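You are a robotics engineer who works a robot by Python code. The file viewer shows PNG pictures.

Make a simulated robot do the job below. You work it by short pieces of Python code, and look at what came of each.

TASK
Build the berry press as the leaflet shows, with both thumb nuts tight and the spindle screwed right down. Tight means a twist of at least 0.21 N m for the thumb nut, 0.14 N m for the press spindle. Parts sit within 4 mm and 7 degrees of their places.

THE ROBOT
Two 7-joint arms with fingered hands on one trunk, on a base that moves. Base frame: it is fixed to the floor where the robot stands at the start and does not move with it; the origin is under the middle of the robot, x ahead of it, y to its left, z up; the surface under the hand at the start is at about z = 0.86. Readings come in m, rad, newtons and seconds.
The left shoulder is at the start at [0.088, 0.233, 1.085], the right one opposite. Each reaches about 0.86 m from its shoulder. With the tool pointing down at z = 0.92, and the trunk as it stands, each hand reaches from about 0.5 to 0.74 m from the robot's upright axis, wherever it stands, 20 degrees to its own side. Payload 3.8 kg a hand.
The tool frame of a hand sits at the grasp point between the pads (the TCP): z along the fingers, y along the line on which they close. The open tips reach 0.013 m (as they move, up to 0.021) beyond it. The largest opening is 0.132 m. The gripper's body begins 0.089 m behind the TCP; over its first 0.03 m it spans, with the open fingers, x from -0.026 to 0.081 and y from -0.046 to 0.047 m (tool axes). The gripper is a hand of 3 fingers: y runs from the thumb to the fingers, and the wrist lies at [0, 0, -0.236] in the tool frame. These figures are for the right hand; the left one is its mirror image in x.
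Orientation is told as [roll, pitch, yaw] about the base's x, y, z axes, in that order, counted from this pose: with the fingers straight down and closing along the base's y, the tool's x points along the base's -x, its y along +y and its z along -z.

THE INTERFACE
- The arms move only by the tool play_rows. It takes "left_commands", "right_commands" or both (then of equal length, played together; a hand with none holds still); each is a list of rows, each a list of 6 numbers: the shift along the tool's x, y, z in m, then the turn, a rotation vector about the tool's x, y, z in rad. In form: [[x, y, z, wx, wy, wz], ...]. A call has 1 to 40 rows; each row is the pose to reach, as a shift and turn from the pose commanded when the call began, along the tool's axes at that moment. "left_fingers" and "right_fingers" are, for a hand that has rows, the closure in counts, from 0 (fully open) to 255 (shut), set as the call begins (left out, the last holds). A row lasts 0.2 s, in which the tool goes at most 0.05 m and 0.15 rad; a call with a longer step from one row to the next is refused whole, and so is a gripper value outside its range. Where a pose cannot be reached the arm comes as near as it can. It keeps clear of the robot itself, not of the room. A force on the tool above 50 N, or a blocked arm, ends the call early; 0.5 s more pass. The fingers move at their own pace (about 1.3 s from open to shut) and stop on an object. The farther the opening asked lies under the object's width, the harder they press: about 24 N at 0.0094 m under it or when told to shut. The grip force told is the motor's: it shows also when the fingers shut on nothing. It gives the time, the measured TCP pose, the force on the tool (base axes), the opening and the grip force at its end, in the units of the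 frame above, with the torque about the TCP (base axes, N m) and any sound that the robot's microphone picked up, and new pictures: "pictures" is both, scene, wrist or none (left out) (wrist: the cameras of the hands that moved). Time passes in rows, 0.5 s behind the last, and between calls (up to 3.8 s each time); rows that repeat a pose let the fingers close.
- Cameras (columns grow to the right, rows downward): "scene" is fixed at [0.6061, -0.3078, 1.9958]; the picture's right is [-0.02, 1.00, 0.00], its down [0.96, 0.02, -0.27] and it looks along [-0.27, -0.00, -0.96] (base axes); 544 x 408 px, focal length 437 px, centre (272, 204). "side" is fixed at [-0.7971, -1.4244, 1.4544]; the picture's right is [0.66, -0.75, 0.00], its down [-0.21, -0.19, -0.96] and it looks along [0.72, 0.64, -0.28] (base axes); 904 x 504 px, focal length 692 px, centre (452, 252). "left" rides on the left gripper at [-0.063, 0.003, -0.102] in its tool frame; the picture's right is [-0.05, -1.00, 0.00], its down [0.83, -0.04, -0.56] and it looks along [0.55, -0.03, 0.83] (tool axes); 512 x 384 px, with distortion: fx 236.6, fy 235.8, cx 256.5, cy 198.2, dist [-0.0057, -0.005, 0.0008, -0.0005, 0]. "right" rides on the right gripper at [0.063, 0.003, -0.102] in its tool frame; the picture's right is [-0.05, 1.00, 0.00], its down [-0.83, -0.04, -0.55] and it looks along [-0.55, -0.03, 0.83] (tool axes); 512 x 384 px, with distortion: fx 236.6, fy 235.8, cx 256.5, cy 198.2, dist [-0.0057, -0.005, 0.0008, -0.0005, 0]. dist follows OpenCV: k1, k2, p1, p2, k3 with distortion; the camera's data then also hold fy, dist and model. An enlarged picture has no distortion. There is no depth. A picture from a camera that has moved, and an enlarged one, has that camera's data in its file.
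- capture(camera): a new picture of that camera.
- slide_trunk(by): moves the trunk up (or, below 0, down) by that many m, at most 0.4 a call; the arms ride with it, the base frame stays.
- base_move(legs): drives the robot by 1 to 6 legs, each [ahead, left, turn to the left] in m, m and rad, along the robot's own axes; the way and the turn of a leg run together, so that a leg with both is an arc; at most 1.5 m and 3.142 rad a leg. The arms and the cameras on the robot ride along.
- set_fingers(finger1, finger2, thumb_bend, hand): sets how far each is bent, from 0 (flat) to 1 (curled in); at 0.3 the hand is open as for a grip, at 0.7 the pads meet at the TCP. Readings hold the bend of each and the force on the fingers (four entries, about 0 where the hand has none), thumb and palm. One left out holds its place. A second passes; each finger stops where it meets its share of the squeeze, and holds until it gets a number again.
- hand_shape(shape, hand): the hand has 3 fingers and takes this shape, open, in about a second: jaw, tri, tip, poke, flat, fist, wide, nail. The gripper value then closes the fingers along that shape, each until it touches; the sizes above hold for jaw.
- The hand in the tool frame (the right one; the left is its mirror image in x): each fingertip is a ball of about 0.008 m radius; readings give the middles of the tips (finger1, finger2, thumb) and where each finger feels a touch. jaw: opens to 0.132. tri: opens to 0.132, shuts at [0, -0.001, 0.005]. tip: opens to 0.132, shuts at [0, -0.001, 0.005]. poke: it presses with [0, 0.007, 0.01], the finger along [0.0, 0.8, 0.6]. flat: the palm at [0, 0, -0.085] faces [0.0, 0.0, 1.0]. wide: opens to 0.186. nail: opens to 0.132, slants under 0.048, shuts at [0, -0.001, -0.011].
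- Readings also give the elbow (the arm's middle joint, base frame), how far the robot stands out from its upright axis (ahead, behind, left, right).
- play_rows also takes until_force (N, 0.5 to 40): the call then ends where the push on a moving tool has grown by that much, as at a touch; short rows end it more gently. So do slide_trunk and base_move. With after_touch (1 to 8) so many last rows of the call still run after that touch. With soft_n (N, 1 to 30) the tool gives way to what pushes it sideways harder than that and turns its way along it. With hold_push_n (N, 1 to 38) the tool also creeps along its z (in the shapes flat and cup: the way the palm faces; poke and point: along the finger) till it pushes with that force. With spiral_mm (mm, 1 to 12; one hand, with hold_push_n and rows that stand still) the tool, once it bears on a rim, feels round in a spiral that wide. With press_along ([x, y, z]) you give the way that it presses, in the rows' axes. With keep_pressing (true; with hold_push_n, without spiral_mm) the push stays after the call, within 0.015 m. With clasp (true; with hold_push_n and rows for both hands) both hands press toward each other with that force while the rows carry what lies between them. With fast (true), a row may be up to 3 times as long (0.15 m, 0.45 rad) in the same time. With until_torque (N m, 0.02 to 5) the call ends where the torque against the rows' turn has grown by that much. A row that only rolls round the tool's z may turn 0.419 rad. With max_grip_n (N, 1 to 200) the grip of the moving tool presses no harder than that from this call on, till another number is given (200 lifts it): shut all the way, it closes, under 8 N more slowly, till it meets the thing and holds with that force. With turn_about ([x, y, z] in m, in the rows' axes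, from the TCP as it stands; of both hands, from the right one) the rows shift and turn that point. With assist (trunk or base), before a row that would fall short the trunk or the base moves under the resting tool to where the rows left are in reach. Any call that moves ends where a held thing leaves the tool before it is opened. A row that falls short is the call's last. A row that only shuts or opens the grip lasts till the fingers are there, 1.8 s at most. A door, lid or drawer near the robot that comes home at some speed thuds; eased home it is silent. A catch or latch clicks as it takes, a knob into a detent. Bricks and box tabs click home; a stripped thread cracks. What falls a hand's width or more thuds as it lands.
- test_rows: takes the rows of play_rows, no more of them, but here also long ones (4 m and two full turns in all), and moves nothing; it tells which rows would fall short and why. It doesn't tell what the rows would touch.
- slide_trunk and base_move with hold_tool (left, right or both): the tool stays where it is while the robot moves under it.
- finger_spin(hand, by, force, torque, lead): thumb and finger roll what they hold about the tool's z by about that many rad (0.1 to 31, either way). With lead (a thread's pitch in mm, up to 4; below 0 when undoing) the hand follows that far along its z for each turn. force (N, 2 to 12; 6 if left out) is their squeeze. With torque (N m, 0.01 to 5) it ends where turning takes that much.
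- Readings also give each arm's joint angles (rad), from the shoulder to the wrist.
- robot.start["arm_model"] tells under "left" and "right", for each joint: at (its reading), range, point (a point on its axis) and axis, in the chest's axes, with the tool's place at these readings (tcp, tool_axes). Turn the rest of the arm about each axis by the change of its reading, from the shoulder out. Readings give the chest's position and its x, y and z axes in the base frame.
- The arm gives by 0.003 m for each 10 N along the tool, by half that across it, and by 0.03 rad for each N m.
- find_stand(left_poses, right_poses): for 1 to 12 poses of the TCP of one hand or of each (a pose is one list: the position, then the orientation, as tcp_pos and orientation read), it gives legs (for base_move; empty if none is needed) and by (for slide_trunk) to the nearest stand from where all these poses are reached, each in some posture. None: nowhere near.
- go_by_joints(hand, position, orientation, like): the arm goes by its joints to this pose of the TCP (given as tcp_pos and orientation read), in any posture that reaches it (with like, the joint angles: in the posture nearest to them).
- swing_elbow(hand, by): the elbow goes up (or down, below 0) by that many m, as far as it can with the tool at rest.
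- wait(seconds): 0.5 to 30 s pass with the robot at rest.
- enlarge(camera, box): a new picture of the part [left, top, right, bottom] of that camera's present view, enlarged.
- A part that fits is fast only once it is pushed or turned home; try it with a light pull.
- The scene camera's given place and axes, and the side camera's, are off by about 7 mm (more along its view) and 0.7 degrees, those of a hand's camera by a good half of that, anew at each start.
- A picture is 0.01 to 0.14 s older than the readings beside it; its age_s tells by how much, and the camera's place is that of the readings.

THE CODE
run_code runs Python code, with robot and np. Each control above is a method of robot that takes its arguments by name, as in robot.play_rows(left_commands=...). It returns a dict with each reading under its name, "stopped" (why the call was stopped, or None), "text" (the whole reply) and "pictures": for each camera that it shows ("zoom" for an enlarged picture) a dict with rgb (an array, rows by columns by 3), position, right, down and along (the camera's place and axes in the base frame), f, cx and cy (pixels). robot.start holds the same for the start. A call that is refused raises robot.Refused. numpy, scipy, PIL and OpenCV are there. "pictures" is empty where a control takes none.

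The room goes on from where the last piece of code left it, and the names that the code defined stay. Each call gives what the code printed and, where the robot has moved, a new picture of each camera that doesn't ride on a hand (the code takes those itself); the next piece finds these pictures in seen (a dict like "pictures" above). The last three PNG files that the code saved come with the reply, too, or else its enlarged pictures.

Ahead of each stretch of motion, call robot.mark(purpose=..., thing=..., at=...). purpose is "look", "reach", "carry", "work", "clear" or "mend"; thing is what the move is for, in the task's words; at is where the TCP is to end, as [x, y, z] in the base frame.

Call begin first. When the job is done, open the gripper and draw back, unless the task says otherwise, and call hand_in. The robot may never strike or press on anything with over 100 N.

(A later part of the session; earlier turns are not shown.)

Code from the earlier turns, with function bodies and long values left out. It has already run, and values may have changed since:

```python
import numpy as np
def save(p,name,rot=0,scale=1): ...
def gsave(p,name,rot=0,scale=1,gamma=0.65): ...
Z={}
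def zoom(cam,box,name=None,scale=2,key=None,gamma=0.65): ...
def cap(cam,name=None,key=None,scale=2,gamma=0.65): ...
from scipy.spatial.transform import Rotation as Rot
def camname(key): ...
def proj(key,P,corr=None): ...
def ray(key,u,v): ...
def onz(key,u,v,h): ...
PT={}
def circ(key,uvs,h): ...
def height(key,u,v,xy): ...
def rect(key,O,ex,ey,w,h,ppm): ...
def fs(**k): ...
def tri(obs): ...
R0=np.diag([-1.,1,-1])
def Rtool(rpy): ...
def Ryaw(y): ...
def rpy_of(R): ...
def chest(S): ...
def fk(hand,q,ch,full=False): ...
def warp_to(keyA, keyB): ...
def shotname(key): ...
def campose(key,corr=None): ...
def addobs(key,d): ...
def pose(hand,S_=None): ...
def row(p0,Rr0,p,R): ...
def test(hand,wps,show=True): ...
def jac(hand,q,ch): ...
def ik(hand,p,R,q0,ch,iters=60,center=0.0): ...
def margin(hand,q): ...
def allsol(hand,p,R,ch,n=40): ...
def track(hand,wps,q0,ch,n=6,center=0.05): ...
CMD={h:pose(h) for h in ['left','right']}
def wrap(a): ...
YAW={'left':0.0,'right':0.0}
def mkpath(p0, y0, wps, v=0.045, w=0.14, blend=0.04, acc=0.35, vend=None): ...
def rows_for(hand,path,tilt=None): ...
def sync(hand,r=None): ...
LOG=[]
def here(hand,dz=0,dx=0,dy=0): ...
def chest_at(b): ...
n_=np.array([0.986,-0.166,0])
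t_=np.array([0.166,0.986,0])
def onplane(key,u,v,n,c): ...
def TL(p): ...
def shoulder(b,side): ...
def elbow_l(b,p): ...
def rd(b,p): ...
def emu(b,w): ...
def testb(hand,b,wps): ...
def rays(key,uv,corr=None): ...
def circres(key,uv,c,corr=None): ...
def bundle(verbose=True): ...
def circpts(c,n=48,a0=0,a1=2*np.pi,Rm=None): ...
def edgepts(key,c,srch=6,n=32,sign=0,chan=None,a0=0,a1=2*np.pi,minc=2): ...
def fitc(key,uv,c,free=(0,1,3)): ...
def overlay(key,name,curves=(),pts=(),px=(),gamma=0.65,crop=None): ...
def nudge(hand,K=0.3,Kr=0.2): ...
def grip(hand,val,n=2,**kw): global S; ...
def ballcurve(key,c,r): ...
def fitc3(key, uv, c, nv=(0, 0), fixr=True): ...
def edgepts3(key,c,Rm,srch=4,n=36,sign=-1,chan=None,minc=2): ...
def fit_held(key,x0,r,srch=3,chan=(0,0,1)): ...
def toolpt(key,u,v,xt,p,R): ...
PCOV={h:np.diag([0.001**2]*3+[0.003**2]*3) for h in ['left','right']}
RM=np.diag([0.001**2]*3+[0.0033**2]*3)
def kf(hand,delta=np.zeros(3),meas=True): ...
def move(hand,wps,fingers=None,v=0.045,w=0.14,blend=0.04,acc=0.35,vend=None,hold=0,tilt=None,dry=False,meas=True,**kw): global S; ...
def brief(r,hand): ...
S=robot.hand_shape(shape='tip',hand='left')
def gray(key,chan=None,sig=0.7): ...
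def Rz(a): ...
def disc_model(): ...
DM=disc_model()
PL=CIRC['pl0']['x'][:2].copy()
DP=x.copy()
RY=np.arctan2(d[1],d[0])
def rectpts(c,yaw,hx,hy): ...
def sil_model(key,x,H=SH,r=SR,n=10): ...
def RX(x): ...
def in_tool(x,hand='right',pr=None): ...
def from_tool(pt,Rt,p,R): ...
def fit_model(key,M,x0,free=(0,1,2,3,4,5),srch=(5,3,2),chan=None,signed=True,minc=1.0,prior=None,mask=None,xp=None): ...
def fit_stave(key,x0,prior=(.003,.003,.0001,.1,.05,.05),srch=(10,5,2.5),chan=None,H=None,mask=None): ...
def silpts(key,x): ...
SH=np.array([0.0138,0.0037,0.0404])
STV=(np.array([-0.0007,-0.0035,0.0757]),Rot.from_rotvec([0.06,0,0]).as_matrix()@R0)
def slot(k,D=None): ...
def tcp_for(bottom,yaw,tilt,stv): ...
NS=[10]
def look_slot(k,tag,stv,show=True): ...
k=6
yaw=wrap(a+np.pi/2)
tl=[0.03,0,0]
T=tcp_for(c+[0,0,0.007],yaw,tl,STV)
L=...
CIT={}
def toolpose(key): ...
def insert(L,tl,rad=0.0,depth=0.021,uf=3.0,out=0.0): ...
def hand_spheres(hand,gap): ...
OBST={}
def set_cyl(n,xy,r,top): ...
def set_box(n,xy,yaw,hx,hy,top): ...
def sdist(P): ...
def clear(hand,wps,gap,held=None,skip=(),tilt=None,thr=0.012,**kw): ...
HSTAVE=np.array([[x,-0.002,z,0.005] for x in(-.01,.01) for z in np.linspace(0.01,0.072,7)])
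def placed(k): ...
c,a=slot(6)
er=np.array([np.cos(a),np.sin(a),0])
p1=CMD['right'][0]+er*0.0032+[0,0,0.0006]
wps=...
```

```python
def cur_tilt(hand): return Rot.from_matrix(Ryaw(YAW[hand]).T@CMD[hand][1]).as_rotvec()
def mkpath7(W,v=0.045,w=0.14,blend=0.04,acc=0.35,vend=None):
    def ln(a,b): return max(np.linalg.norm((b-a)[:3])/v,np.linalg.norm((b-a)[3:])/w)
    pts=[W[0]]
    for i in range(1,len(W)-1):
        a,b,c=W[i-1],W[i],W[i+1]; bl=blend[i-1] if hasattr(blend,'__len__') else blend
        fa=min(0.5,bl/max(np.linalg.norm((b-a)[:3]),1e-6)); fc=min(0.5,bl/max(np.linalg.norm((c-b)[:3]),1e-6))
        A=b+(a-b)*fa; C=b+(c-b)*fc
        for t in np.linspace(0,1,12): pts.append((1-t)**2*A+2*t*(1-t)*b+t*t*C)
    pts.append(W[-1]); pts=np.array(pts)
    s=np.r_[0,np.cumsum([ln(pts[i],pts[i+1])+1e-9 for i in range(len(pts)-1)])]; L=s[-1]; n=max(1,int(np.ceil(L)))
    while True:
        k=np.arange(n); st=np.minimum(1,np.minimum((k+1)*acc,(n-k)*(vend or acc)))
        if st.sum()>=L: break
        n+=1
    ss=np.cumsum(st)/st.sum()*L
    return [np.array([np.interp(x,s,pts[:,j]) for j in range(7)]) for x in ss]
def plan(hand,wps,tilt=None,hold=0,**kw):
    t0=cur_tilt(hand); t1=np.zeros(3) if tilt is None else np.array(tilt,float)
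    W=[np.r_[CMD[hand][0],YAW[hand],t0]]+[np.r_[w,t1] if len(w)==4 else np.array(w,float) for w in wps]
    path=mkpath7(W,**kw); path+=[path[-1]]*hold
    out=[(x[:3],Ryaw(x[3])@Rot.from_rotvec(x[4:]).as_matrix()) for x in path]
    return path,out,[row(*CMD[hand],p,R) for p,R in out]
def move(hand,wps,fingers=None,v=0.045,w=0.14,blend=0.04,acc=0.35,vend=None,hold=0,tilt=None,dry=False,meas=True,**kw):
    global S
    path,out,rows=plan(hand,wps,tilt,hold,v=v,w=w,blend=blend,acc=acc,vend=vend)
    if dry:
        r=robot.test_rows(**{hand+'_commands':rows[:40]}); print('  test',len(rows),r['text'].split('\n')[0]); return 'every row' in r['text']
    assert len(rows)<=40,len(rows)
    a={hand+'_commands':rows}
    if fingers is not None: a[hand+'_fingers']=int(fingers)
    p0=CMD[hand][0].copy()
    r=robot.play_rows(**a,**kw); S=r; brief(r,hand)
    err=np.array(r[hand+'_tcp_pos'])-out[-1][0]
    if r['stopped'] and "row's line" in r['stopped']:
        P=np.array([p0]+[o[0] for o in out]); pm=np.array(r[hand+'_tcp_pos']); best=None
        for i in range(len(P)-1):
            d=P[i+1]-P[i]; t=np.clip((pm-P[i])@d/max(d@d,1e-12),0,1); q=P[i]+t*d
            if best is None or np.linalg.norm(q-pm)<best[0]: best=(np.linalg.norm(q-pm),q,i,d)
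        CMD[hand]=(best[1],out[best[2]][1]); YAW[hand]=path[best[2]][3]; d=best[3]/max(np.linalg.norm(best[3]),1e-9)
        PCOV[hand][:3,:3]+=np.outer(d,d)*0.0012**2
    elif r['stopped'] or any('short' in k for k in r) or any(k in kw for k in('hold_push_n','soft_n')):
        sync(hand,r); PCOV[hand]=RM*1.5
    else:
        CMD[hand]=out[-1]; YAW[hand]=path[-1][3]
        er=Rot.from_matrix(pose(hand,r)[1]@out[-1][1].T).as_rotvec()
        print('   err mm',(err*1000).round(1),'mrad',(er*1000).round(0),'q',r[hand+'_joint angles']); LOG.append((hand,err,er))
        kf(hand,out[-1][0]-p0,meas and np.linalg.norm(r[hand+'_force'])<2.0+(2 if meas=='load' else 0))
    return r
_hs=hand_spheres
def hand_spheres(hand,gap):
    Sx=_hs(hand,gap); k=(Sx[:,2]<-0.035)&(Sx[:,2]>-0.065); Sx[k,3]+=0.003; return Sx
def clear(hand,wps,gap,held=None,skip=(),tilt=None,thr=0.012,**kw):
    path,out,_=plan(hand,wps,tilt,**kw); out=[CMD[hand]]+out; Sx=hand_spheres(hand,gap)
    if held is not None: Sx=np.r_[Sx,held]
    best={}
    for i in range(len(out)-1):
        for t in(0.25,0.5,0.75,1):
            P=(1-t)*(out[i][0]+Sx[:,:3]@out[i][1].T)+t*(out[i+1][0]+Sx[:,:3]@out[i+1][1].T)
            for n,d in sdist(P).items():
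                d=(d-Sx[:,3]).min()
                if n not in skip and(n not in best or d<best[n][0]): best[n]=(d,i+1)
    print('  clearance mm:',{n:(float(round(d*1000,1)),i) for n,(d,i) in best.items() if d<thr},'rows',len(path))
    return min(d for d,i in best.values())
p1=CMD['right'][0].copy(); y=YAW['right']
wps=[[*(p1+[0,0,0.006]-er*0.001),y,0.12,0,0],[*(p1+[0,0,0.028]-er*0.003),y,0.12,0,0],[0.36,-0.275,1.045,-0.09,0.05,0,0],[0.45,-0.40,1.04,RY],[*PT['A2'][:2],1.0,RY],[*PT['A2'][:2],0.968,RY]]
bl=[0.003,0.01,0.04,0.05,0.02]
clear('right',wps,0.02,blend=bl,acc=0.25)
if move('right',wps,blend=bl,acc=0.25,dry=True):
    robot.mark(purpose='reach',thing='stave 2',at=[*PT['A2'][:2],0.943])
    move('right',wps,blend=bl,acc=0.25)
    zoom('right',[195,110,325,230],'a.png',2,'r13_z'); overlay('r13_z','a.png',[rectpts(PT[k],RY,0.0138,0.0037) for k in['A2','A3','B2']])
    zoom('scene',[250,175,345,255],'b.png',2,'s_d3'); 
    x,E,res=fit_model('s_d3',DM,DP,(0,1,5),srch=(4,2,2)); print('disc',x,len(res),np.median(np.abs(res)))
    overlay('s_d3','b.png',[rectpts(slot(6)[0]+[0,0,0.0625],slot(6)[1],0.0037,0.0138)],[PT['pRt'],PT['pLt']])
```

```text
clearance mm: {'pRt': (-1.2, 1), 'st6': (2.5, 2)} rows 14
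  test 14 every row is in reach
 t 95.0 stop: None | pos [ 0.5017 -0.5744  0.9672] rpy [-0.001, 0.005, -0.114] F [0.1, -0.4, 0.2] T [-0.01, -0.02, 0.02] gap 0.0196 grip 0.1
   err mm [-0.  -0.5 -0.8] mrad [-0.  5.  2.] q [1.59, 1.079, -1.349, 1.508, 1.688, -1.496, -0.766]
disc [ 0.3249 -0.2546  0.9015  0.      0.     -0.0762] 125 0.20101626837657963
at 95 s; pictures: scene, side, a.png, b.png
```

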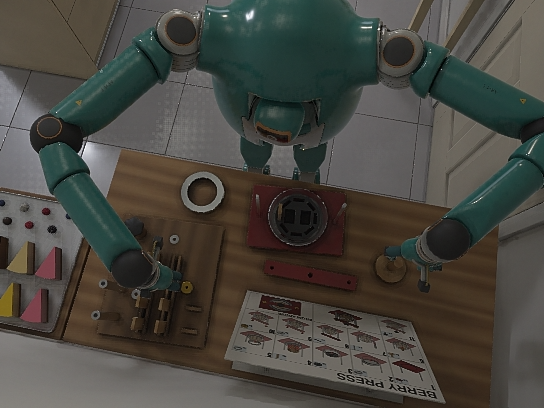

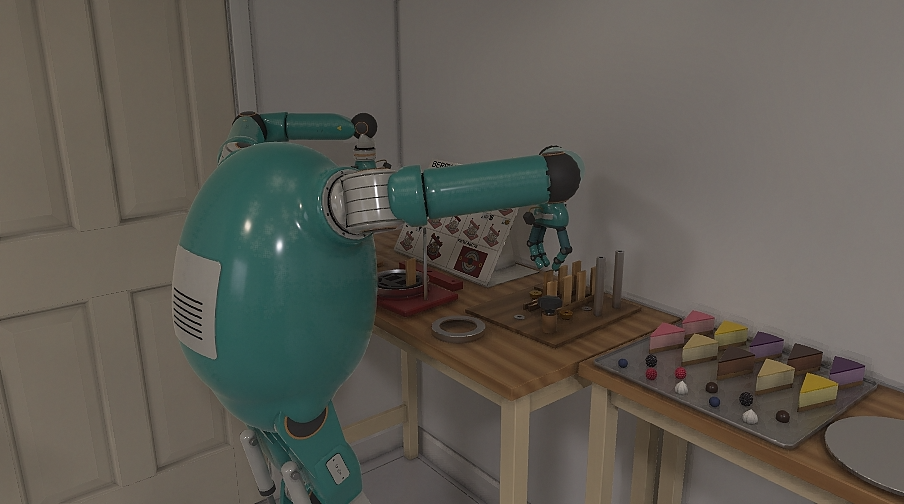

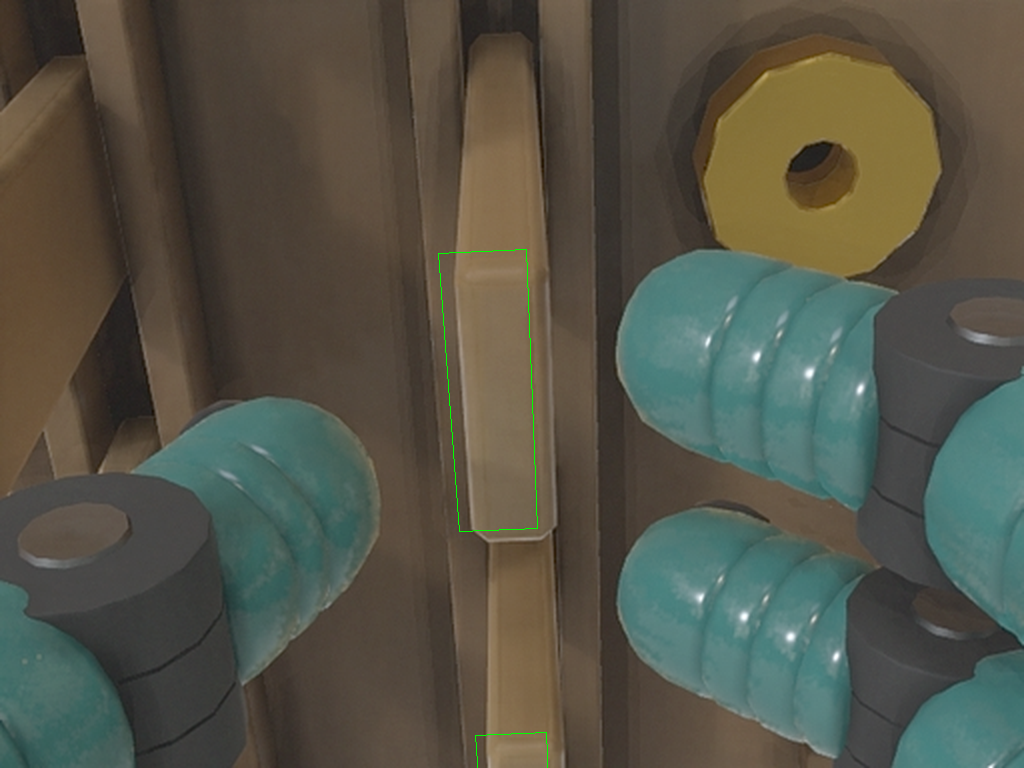

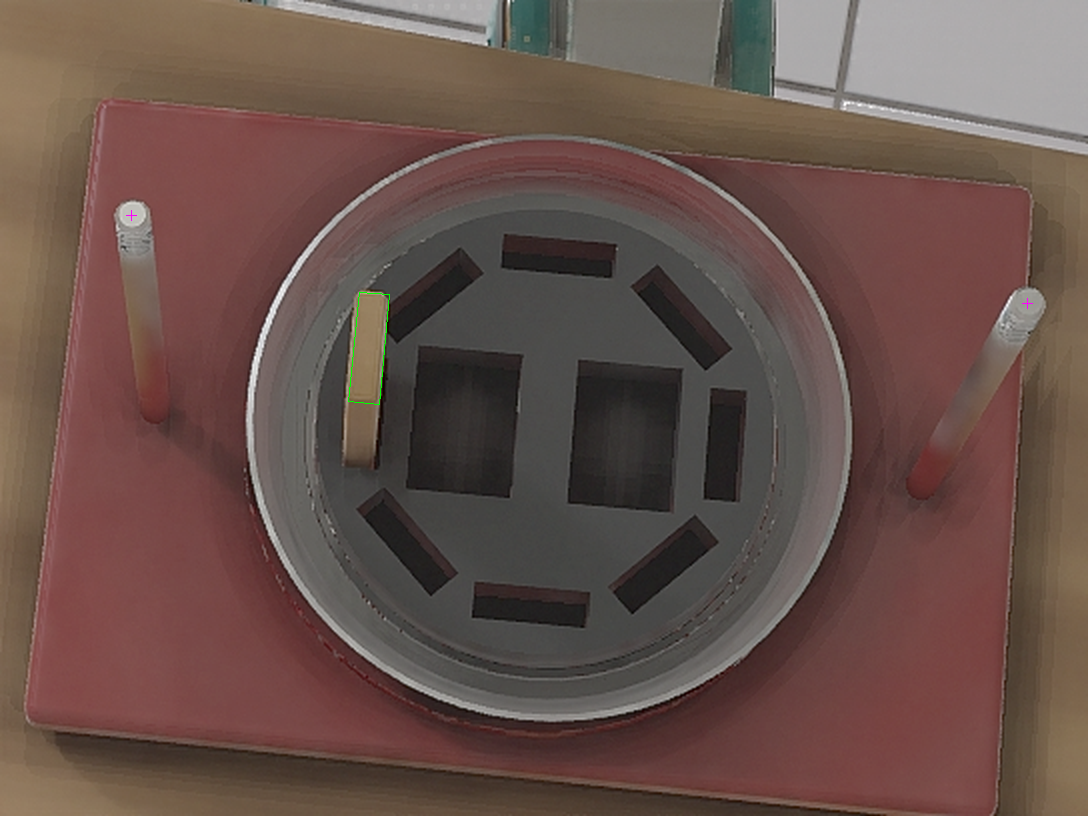

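```python
def look_slot(k,stv):
    NS[0]+=1; n='r%d'%(NS[0]+20)
    zoom('right',[195,80,325,230],'a.png',2,n+'_z'); zoom('right',[120,10,400,260],'b.png',2,n+'_w')
    pr=toolpose(n+'_z'); x0=from_tool(*stv,*pr)
    x,E,res=fit_stave(n+'_z',x0,chan=(1,0,-0.3),srch=(14,6,2.5)); 
    D,E2,res2=fit_model(n+'_w',DM,DP,srch=(9,4,2),prior=(.003,.003,.0015,.004,.004,.02),xp=DP)
    c,a=slot(k,D); er=np.array([np.cos(a),np.sin(a),0]); et=np.array([-np.sin(a),np.cos(a),0]); d=x[:3]-c
    up=RX(x)[:,2]; dy=wrap(2*(x[5]-a-np.pi/2))/2
    print('stave n',len(res),round(np.median(np.abs(res)),2),'disc n',len(res2),round(np.median(np.abs(res2)),2),D)
    print('bottom - slot mm: radial %.2f tang %.2f up %.2f | lean deg: out %.1f tang %.1f | yaw err deg %.1f'%(d@er*1e3,d@et*1e3,d[2]*1e3,np.degrees(up@er),np.degrees(up@et),np.degrees(dy)))
    pt,Rt=in_tool(x,pr=pr); print('in tool',pt,Rot.from_matrix(Rt@R0.T).as_rotvec())
    overlay(n+'_z','a.png',[rectpts(c,a,0.00455,0.0146)],px=E); overlay(n+'_w','b.png',px=E2)
    return dict(d=d,er=er,et=et,dy=np.clip(dy,-0.02,0.02)*0.5,up=up,stv=(pt,Rt),D=D)
def look_rack(name,key=None):
    if key is None:
        NS[0]+=1; key='r%d_z'%(NS[0]+20); zoom('right',[195,110,325,230],'a.png',2,key)
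    p,R=toolpose(key); zb=0.948-2*SH[2]+(p[2]-CMD['right'][0][2])
    x,E,res=fit_stave(key,[*(PT[name][:2]+(p-CMD['right'][0])[:2]),zb,0,0,RY],prior=(.002,.002,.0001,.005,.002,.01),srch=(14,6,2.5),chan=(1,0,-0.3))
    top=x[:3]+RX(x)[:,2]*2*SH[2]; off=top-p; print('rack',name,'n',len(res),round(np.median(np.abs(res)),2),'offset mm',(off*1000).round(1))
    overlay(key,'c.png',px=E,pts=silpts(key,x)[::3])
    return off
def pick_stave(name,off):
    assert np.linalg.norm(off[:2])<0.0035
    move('right',[[*(CMD['right'][0][:2]+off[:2]),0.9432,RY]],v=0.02,meas=False)
    r=grip('right',255,1,max_grip_n=16); OBST.pop(name,None)
    assert 0.003<r['right_finger_gap']<0.008 and min(r['right_finger forces'][:2])>4
STV=(np.array([-0.0003,-0.004,0.0757]),Rot.from_rotvec([0.06,0.005,0]).as_matrix()@R0)
def carry_stave(k,yaw,tl,vias,label,bl):
    c,a=slot(k); T=tcp_for(c+[0,0,0.007],yaw,tl,STV)
    wps=[here('right',0.10)]+vias+[[T[0],T[1],1.055,yaw,*tl],[*T,yaw,*tl]]
    cl=clear('right',wps,0.005,held=HSTAVE,blend=bl,acc=0.3,skip=('pan',))
    if cl>0.002 and move('right',wps,blend=bl,acc=0.3,dry=True):
        robot.mark(purpose='carry',thing=label,at=[T[0],T[1],0.959])
        move('right',wps,blend=bl,acc=0.3,v=0.04)
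        return look_slot(k,STV)
off=look_rack('A2','r13_z')
pick_stave('A2',off)
k=2; c,a=slot(k); yaw=wrap(a-np.pi/2); tl=[-0.15,0,0]
L=carry_stave(k,yaw,tl,[[0.41,-0.36,1.06,-0.1,-0.05,0,0]],'stave 2',[0.025,0.06,0.02])
```

```text
rack A2 n 43 0.09 offset mm [  1.1   0.5 -19.8]
 t 96.0 stop: None | pos [ 0.5033 -0.5723  0.9434] rpy [-0.001, 0.003, -0.116] F [-0.6, 0.5, 0.3] T [0.02, 0.0, -0.01] gap 0.0196 grip 0.1
   err mm [0.5 1.2 0.2] mrad [-1.  3.  0.] q [1.55, 1.065, -1.356, 1.508, 1.658, -1.457, -0.763]
 t 97.4 stop: None | pos [ 0.5033 -0.5722  0.9434] rpy [-0.003, 0.004, -0.116] F [-0.06, 0.15, -0.01] T [0.0, -0.01, 0.0] gap 0.0049 grip 15.9
    right_touch : [[0.012, 0.0038, 0.0047], [-0.0117, 0.0038, 0.0049], [0.0005, -0.0038, 0.0043]]
   tips [[0.0126, 0.0091, 0.0047], [-0.0121, 0.0089, 0.0056], [0.0001, -0.0106, 0.0039]] ff [7.5, 7.3, 0.0, 0.1, 14.7, 0.0] bend [0.69, 0.69, 0.69]
  clearance mm: {'pLt': (10.6, 14)} rows 15
  test 15 every row is in reach
 t 101.2 stop: None | pos [ 0.3274 -0.2144  0.9838] rpy [0.147, 0.0, -0.078] F [0.6, -0.1, -0.8] T [-0.02, -0.01, 0.03] gap 0.0049 grip 16.3
    right_touch : [[0.0117, 0.0045, 0.0053], [-0.0126, 0.0043, 0.0053], [-0.0002, -0.0042, 0.0041]]
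   err mm [-0.1  1.5 -0.1] mrad [-3.  0. -1.] q [1.838, 0.468, -1.353, 1.869, 1.665, -1.326, 0.213]
stave n 46 0.13 disc n 106 0.19 [ 0.3258 -0.2546  0.9026 -0.0005 -0.0018 -0.0766]
bottom - slot mm: radial 2.38 tang 0.05 up 7.85 | lean deg: out -6.1 tang -0.3 | yaw err deg -0.0
in tool [-0.0012 -0.0027  0.0759] [0.0393 0.013  0.0009]
at 101 s; pictures: scene, side, c.png, a.png, b.png
```

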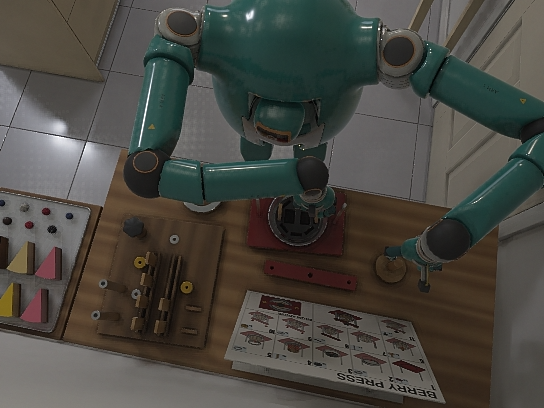

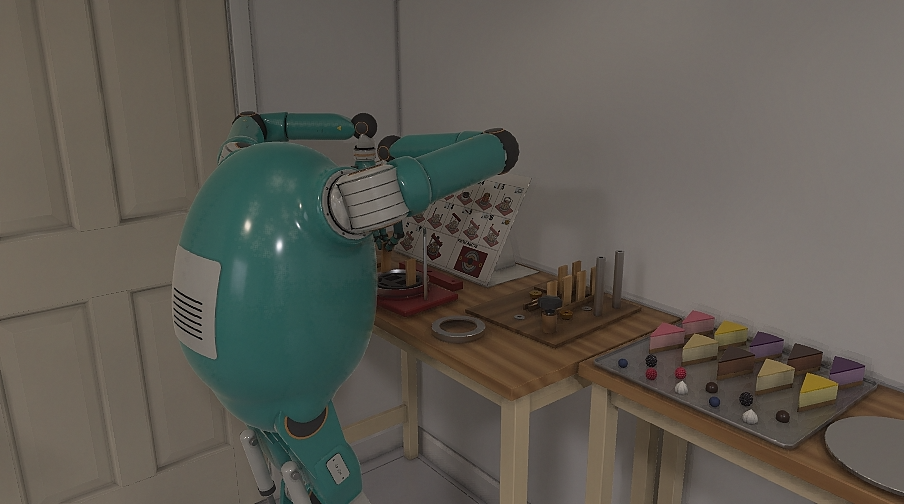

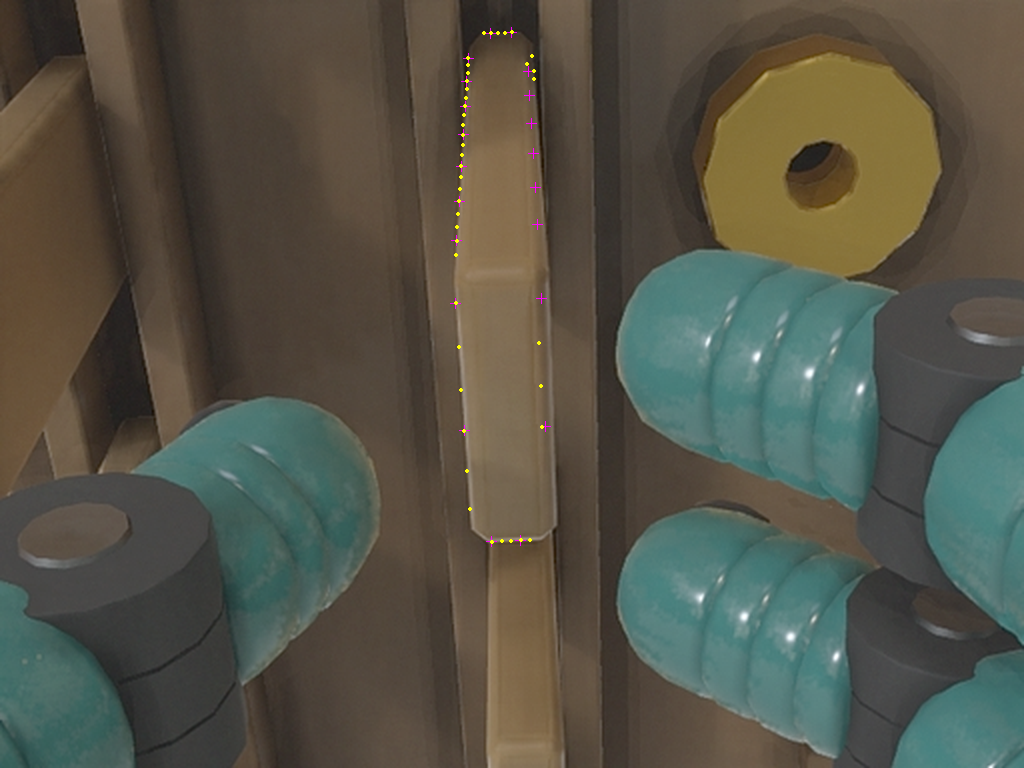

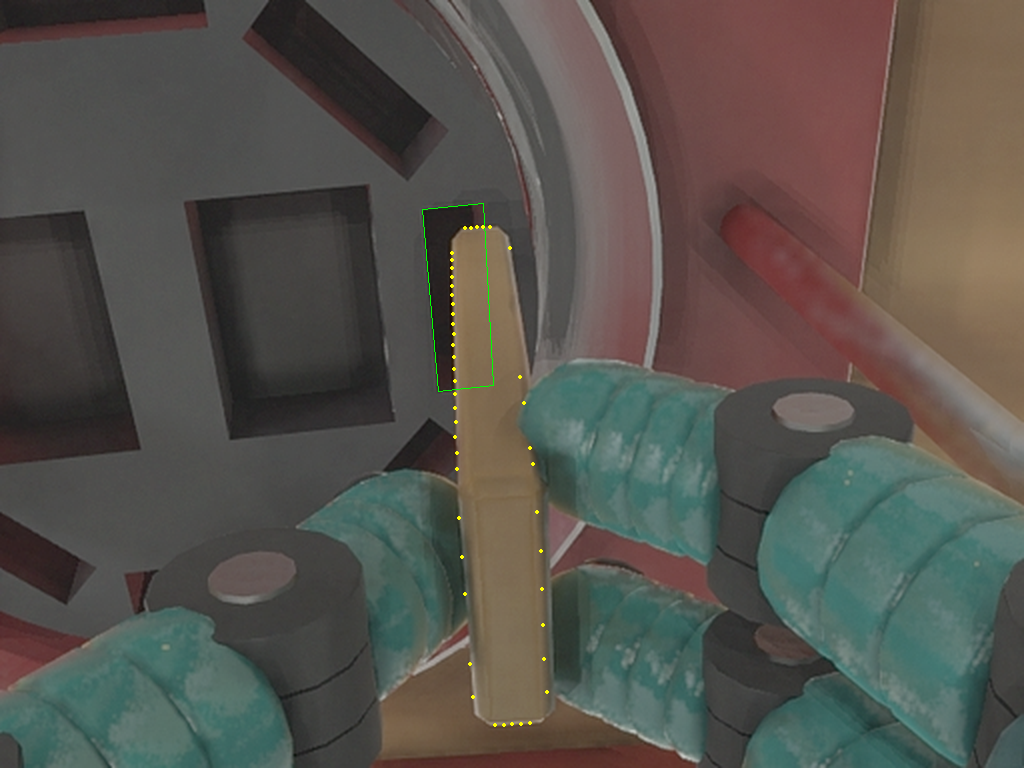

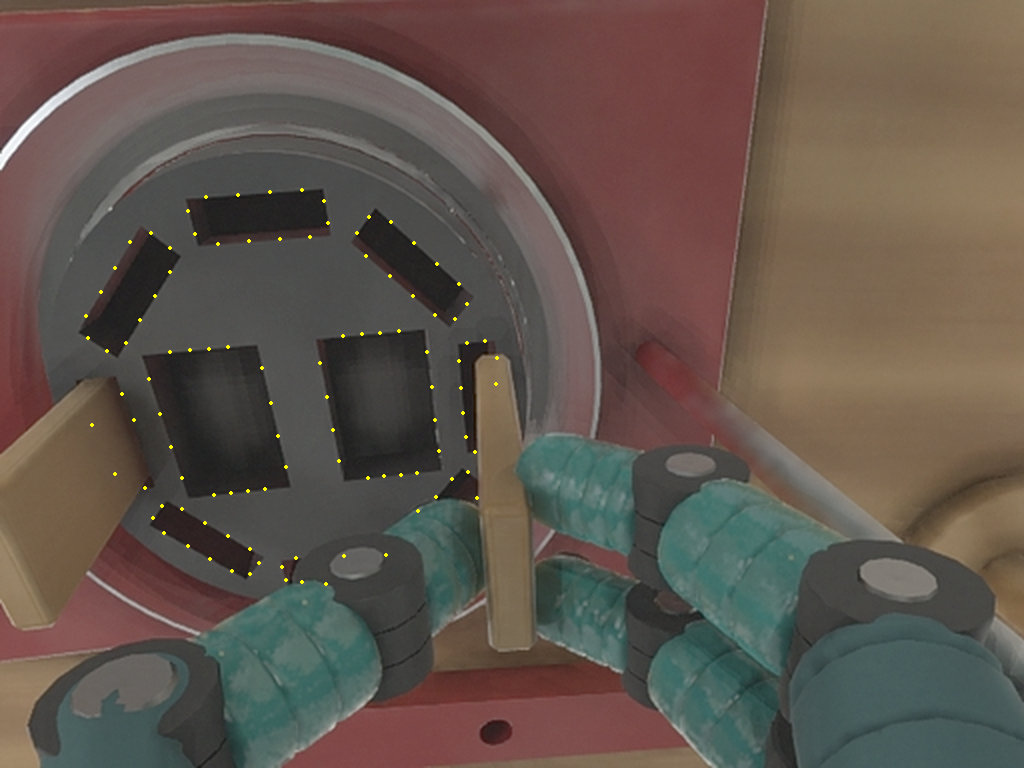

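```python
SH=np.array([0.014,0.004,0.0404])
L=look_slot(2,STV)
def insert(L,tl,tl2=None,rad=0.0,depth=0.0205,uf=2.5,out=0.0):
    tl2=tl if tl2 is None else tl2
    corr=-(L['d']@L['et'])*L['et']-(L['d']@L['er']-rad)*L['er']; p=CMD['right'][0]+corr; y=YAW['right']-L['dy']; up=L['d'][2]
    assert np.linalg.norm(corr)<0.005
    wps=[[*(p-[0,0,max(up-0.003,0.001)]),y,*tl],[*(p-[0,0,up+0.005]),y,*tl],[*(p-[0,0,up+depth]+out*L['er']),y,*tl2]]
    clear('right',wps,0.018,skip=('pan',),v=0.005,acc=0.7,blend=0.001)
    r=move('right',wps,v=0.005,acc=0.7,blend=0.001,until_force=uf,meas=False)
    print('   bottom z',round(r['right_tcp_pos'][2]-0.0757,4),r['right_finger forces'])
    return r['right_tcp_pos'][2]<0.9625
ok=insert(L,tl,[-0.2,0,0],rad=-0.0002,out=0.0052)
if ok:
    robot.mark(purpose='clear',thing='stave 2',at=list(CMD['right'][0]+[0,0,0.05]))
    grip('right',218,1); placed(2)
zoom('right',[195,80,325,230],'c.png',2,'r14_z');
```

```text
stave n 53 0.29 disc n 107 0.19 [ 0.3258 -0.2546  0.9026  0.0003 -0.0023 -0.0764]
bottom - slot mm: radial 2.78 tang -0.16 up 7.95 | lean deg: out -6.1 tang 0.1 | yaw err deg 0.0
in tool [-0.0014 -0.0023  0.0759] [ 0.039   0.006  -0.0006]
  clearance mm: {'pLt': (8.5, 7)} rows 7
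 t 103.3 stop: stopped in row 7 (right hand): the force on the tool changed by as much as was asked; the commanded pose now lies on the row's line, as far along as the tool got | pos [ 0.3265 -0.2145  0.9574] rpy [0.195, 0.004, -0.078] F [0.3, 0.0, 0.4] T [0.0, 0.02, -0.02] gap 0.005 grip 16.3
    right_touch : [[0.0116, 0.0041, 0.0046], [-0.0117, 0.0041, 0.0039], [0.0001, -0.0041, 0.0038]]
   bottom z 0.8817 [8.0, 8.2, 0.0, 0.0, 16.4, 0.0]
 t 104.5 stop: None | pos [ 0.3265 -0.2143  0.957 ] rpy [0.195, 0.004, -0.078] F [-0.11, -0.41, 0.73] T [0.04, 0.03, 0.01] gap 0.0198 grip 0.0
   tips [[0.0117, 0.0171, 0.0053], [-0.0112, 0.0162, 0.0047], [-0.0004, -0.0178, 0.0039]] ff [0.0, 0.0, 0.1, 0.0, 0.0, 0.0] bend [0.64, 0.64, 0.64]
at 105 s; pictures: scene, side, a.png, b.png, c.png
```

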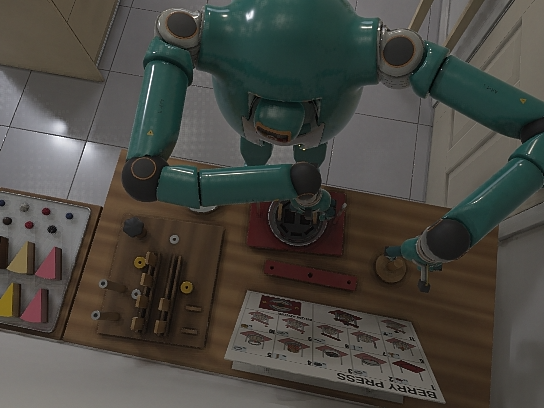

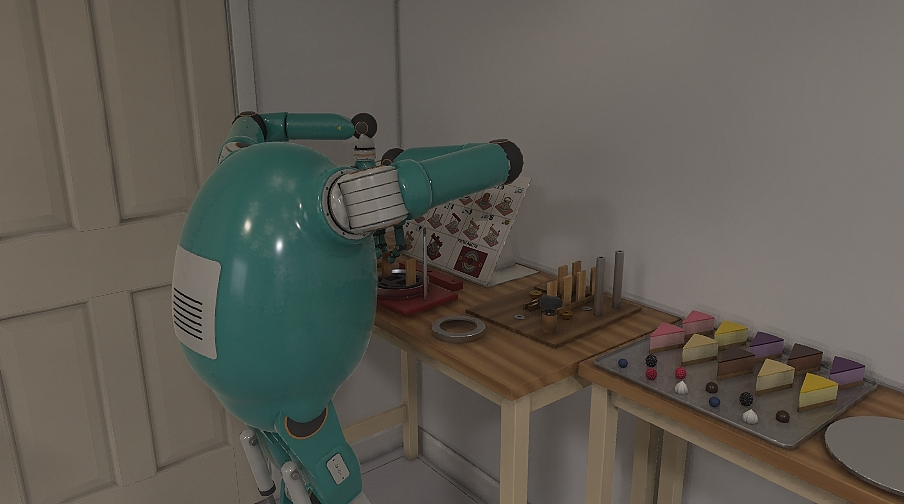

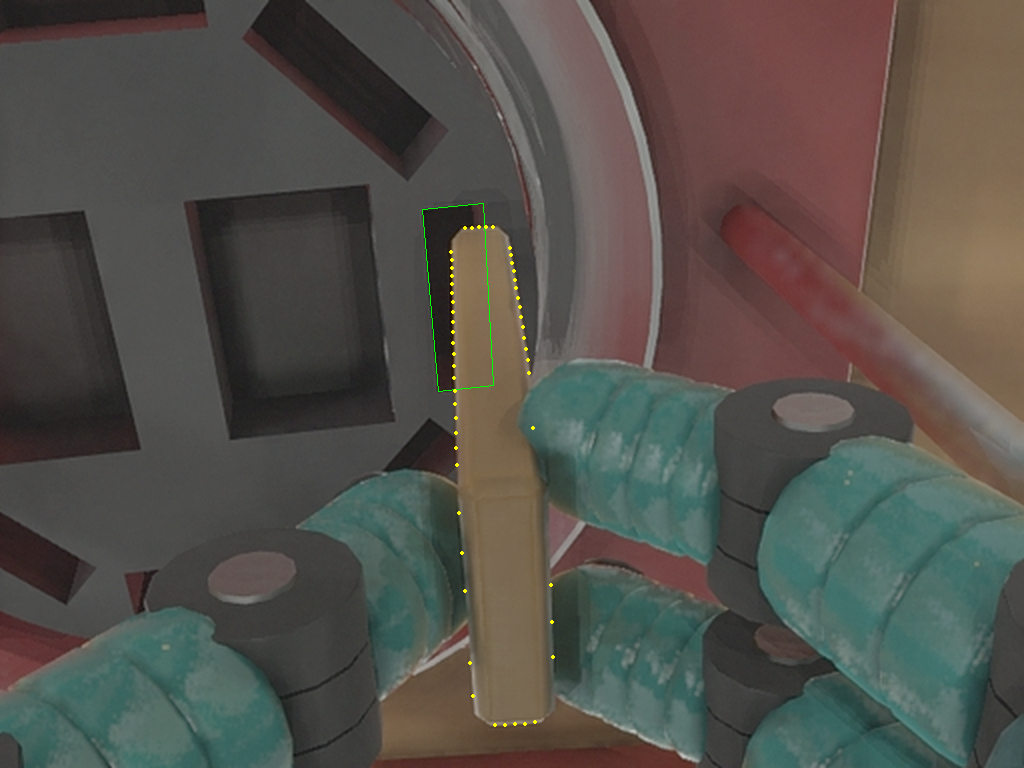

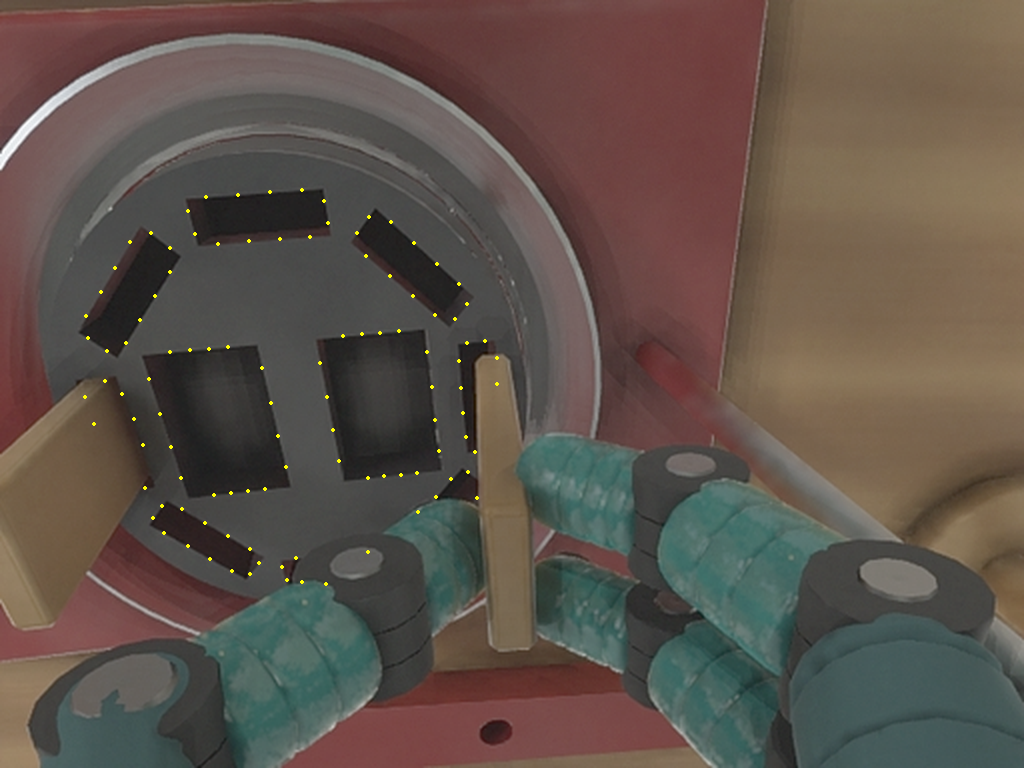

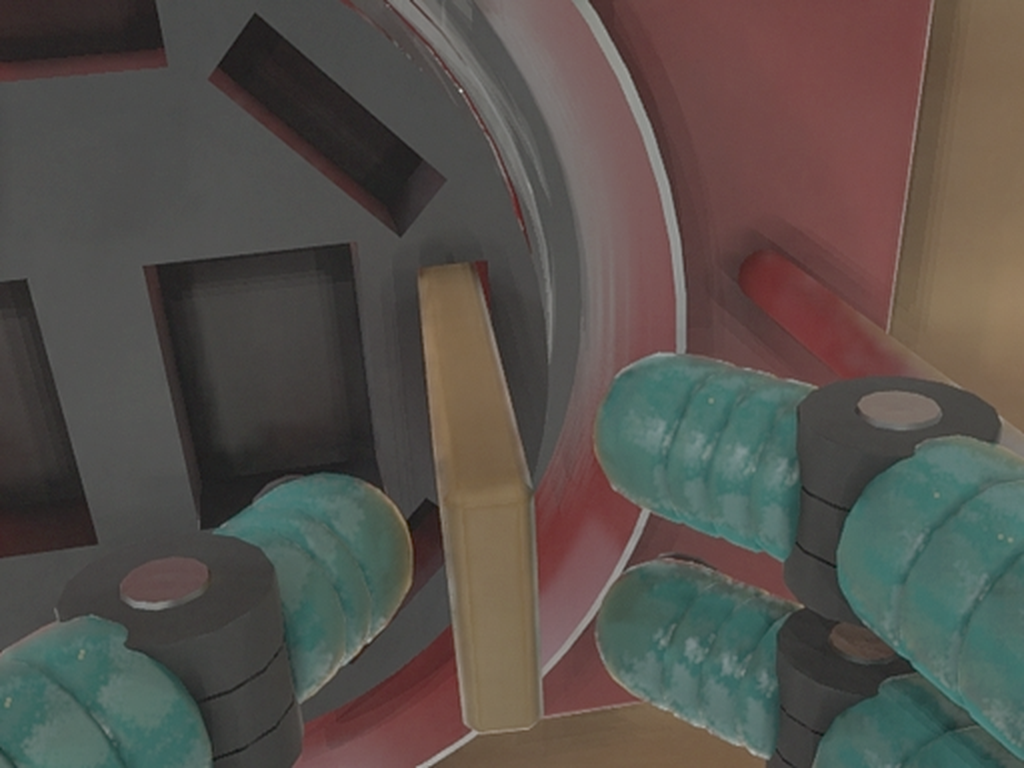

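```python
zoom('right',[120,10,400,260],'b.png',2,'r14_w')
D,E2,res2=fit_model('r14_w',DM,DP,srch=(9,4,2),prior=(.003,.003,.0015,.004,.004,.02),xp=DP); c,a=slot(2,D); print(D)
er=np.array([np.cos(a),np.sin(a),0]); et=np.array([-np.sin(a),np.cos(a),0])
top=onz('r14_z',497,612,D[2]+0.0625); print('top - slot radial, tang mm',(top-c)@er*1e3,(top-c)@et*1e3)
print('TCP - slot radial',(toolpose('r14_z')[0]-c)@er*1e3)
overlay('r14_z','a.png',[rectpts(c,a,0.00455,0.0146),rectpts(c+[0,0,0.0625],a,0.004,0.014)])
```

```text
[ 0.3256 -0.2533  0.9019  0.0029 -0.0022 -0.0769]
top - slot radial, tang mm -7.1013188959970055 1.2987732033851915
TCP - slot radial -5.645736018468626
at 105 s; pictures: b.png, a.png
```

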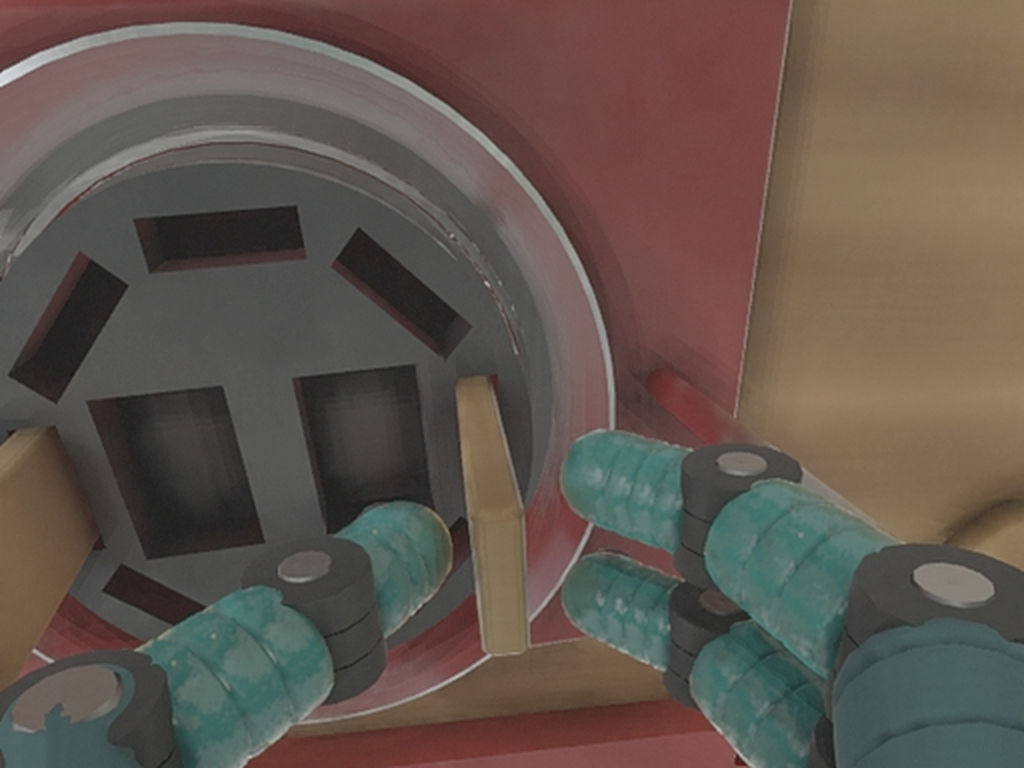

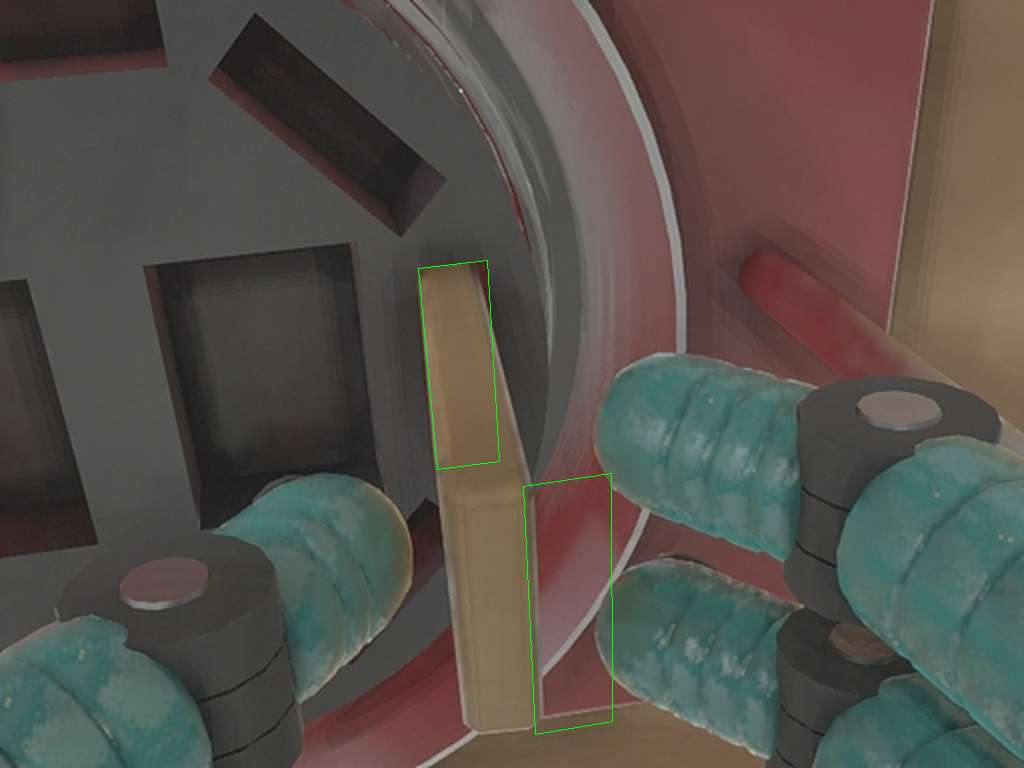

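```python
robot.mark(purpose='mend',thing='stave 2',at=list(CMD['right'][0]+er*0.0055))
wps=[[*(CMD['right'][0]+er*0.0055+[0,0,0.001]),YAW['right'],-0.23,0,0]]
clear('right',wps,0.012,skip=('pan','st2'))
move('right',wps,fingers=234,v=0.002,acc=1,hold=1)
def lean(k):
    NS[0]+=1; n='r%d'%(NS[0]+20); zoom('right',[195,80,325,230],'a.png',2,n+'_z'); zoom('right',[120,10,400,260],'b.png',2,n+'_w')
    D,E2,res2=fit_model(n+'_w',DM,DP,srch=(9,4,2),prior=(.003,.003,.0015,.004,.004,.02),xp=DP); c,a=slot(k,D)
    print('TCP - slot radial',(toolpose(n+'_z')[0]-c)@[np.cos(a),np.sin(a),0]*1e3)
    overlay(n+'_z','a.png',[rectpts(c,a,0.00455,0.0146),rectpts(c+[0,0,0.0625],a,0.004,0.014)])
lean(2)
```

```text
clearance mm: {'pLt': (6.6, 1)} rows 1
 t 105.4 stop: None | pos [ 0.3273 -0.2101  0.9585] rpy [0.226, 0.003, -0.079] F [-0.3, -0.4, 0.1] T [0.0, -0.02, -0.01] gap 0.0098 grip 0.1
   err mm [-0.6 -1.4 -0. ] mrad [-4.  3. -2.] q [1.765, 0.482, -1.372, 1.906, 1.574, -1.239, 0.223]
TCP - slot radial -0.7052381471730504
at 105 s; pictures: scene, side, b.png, a.png
```

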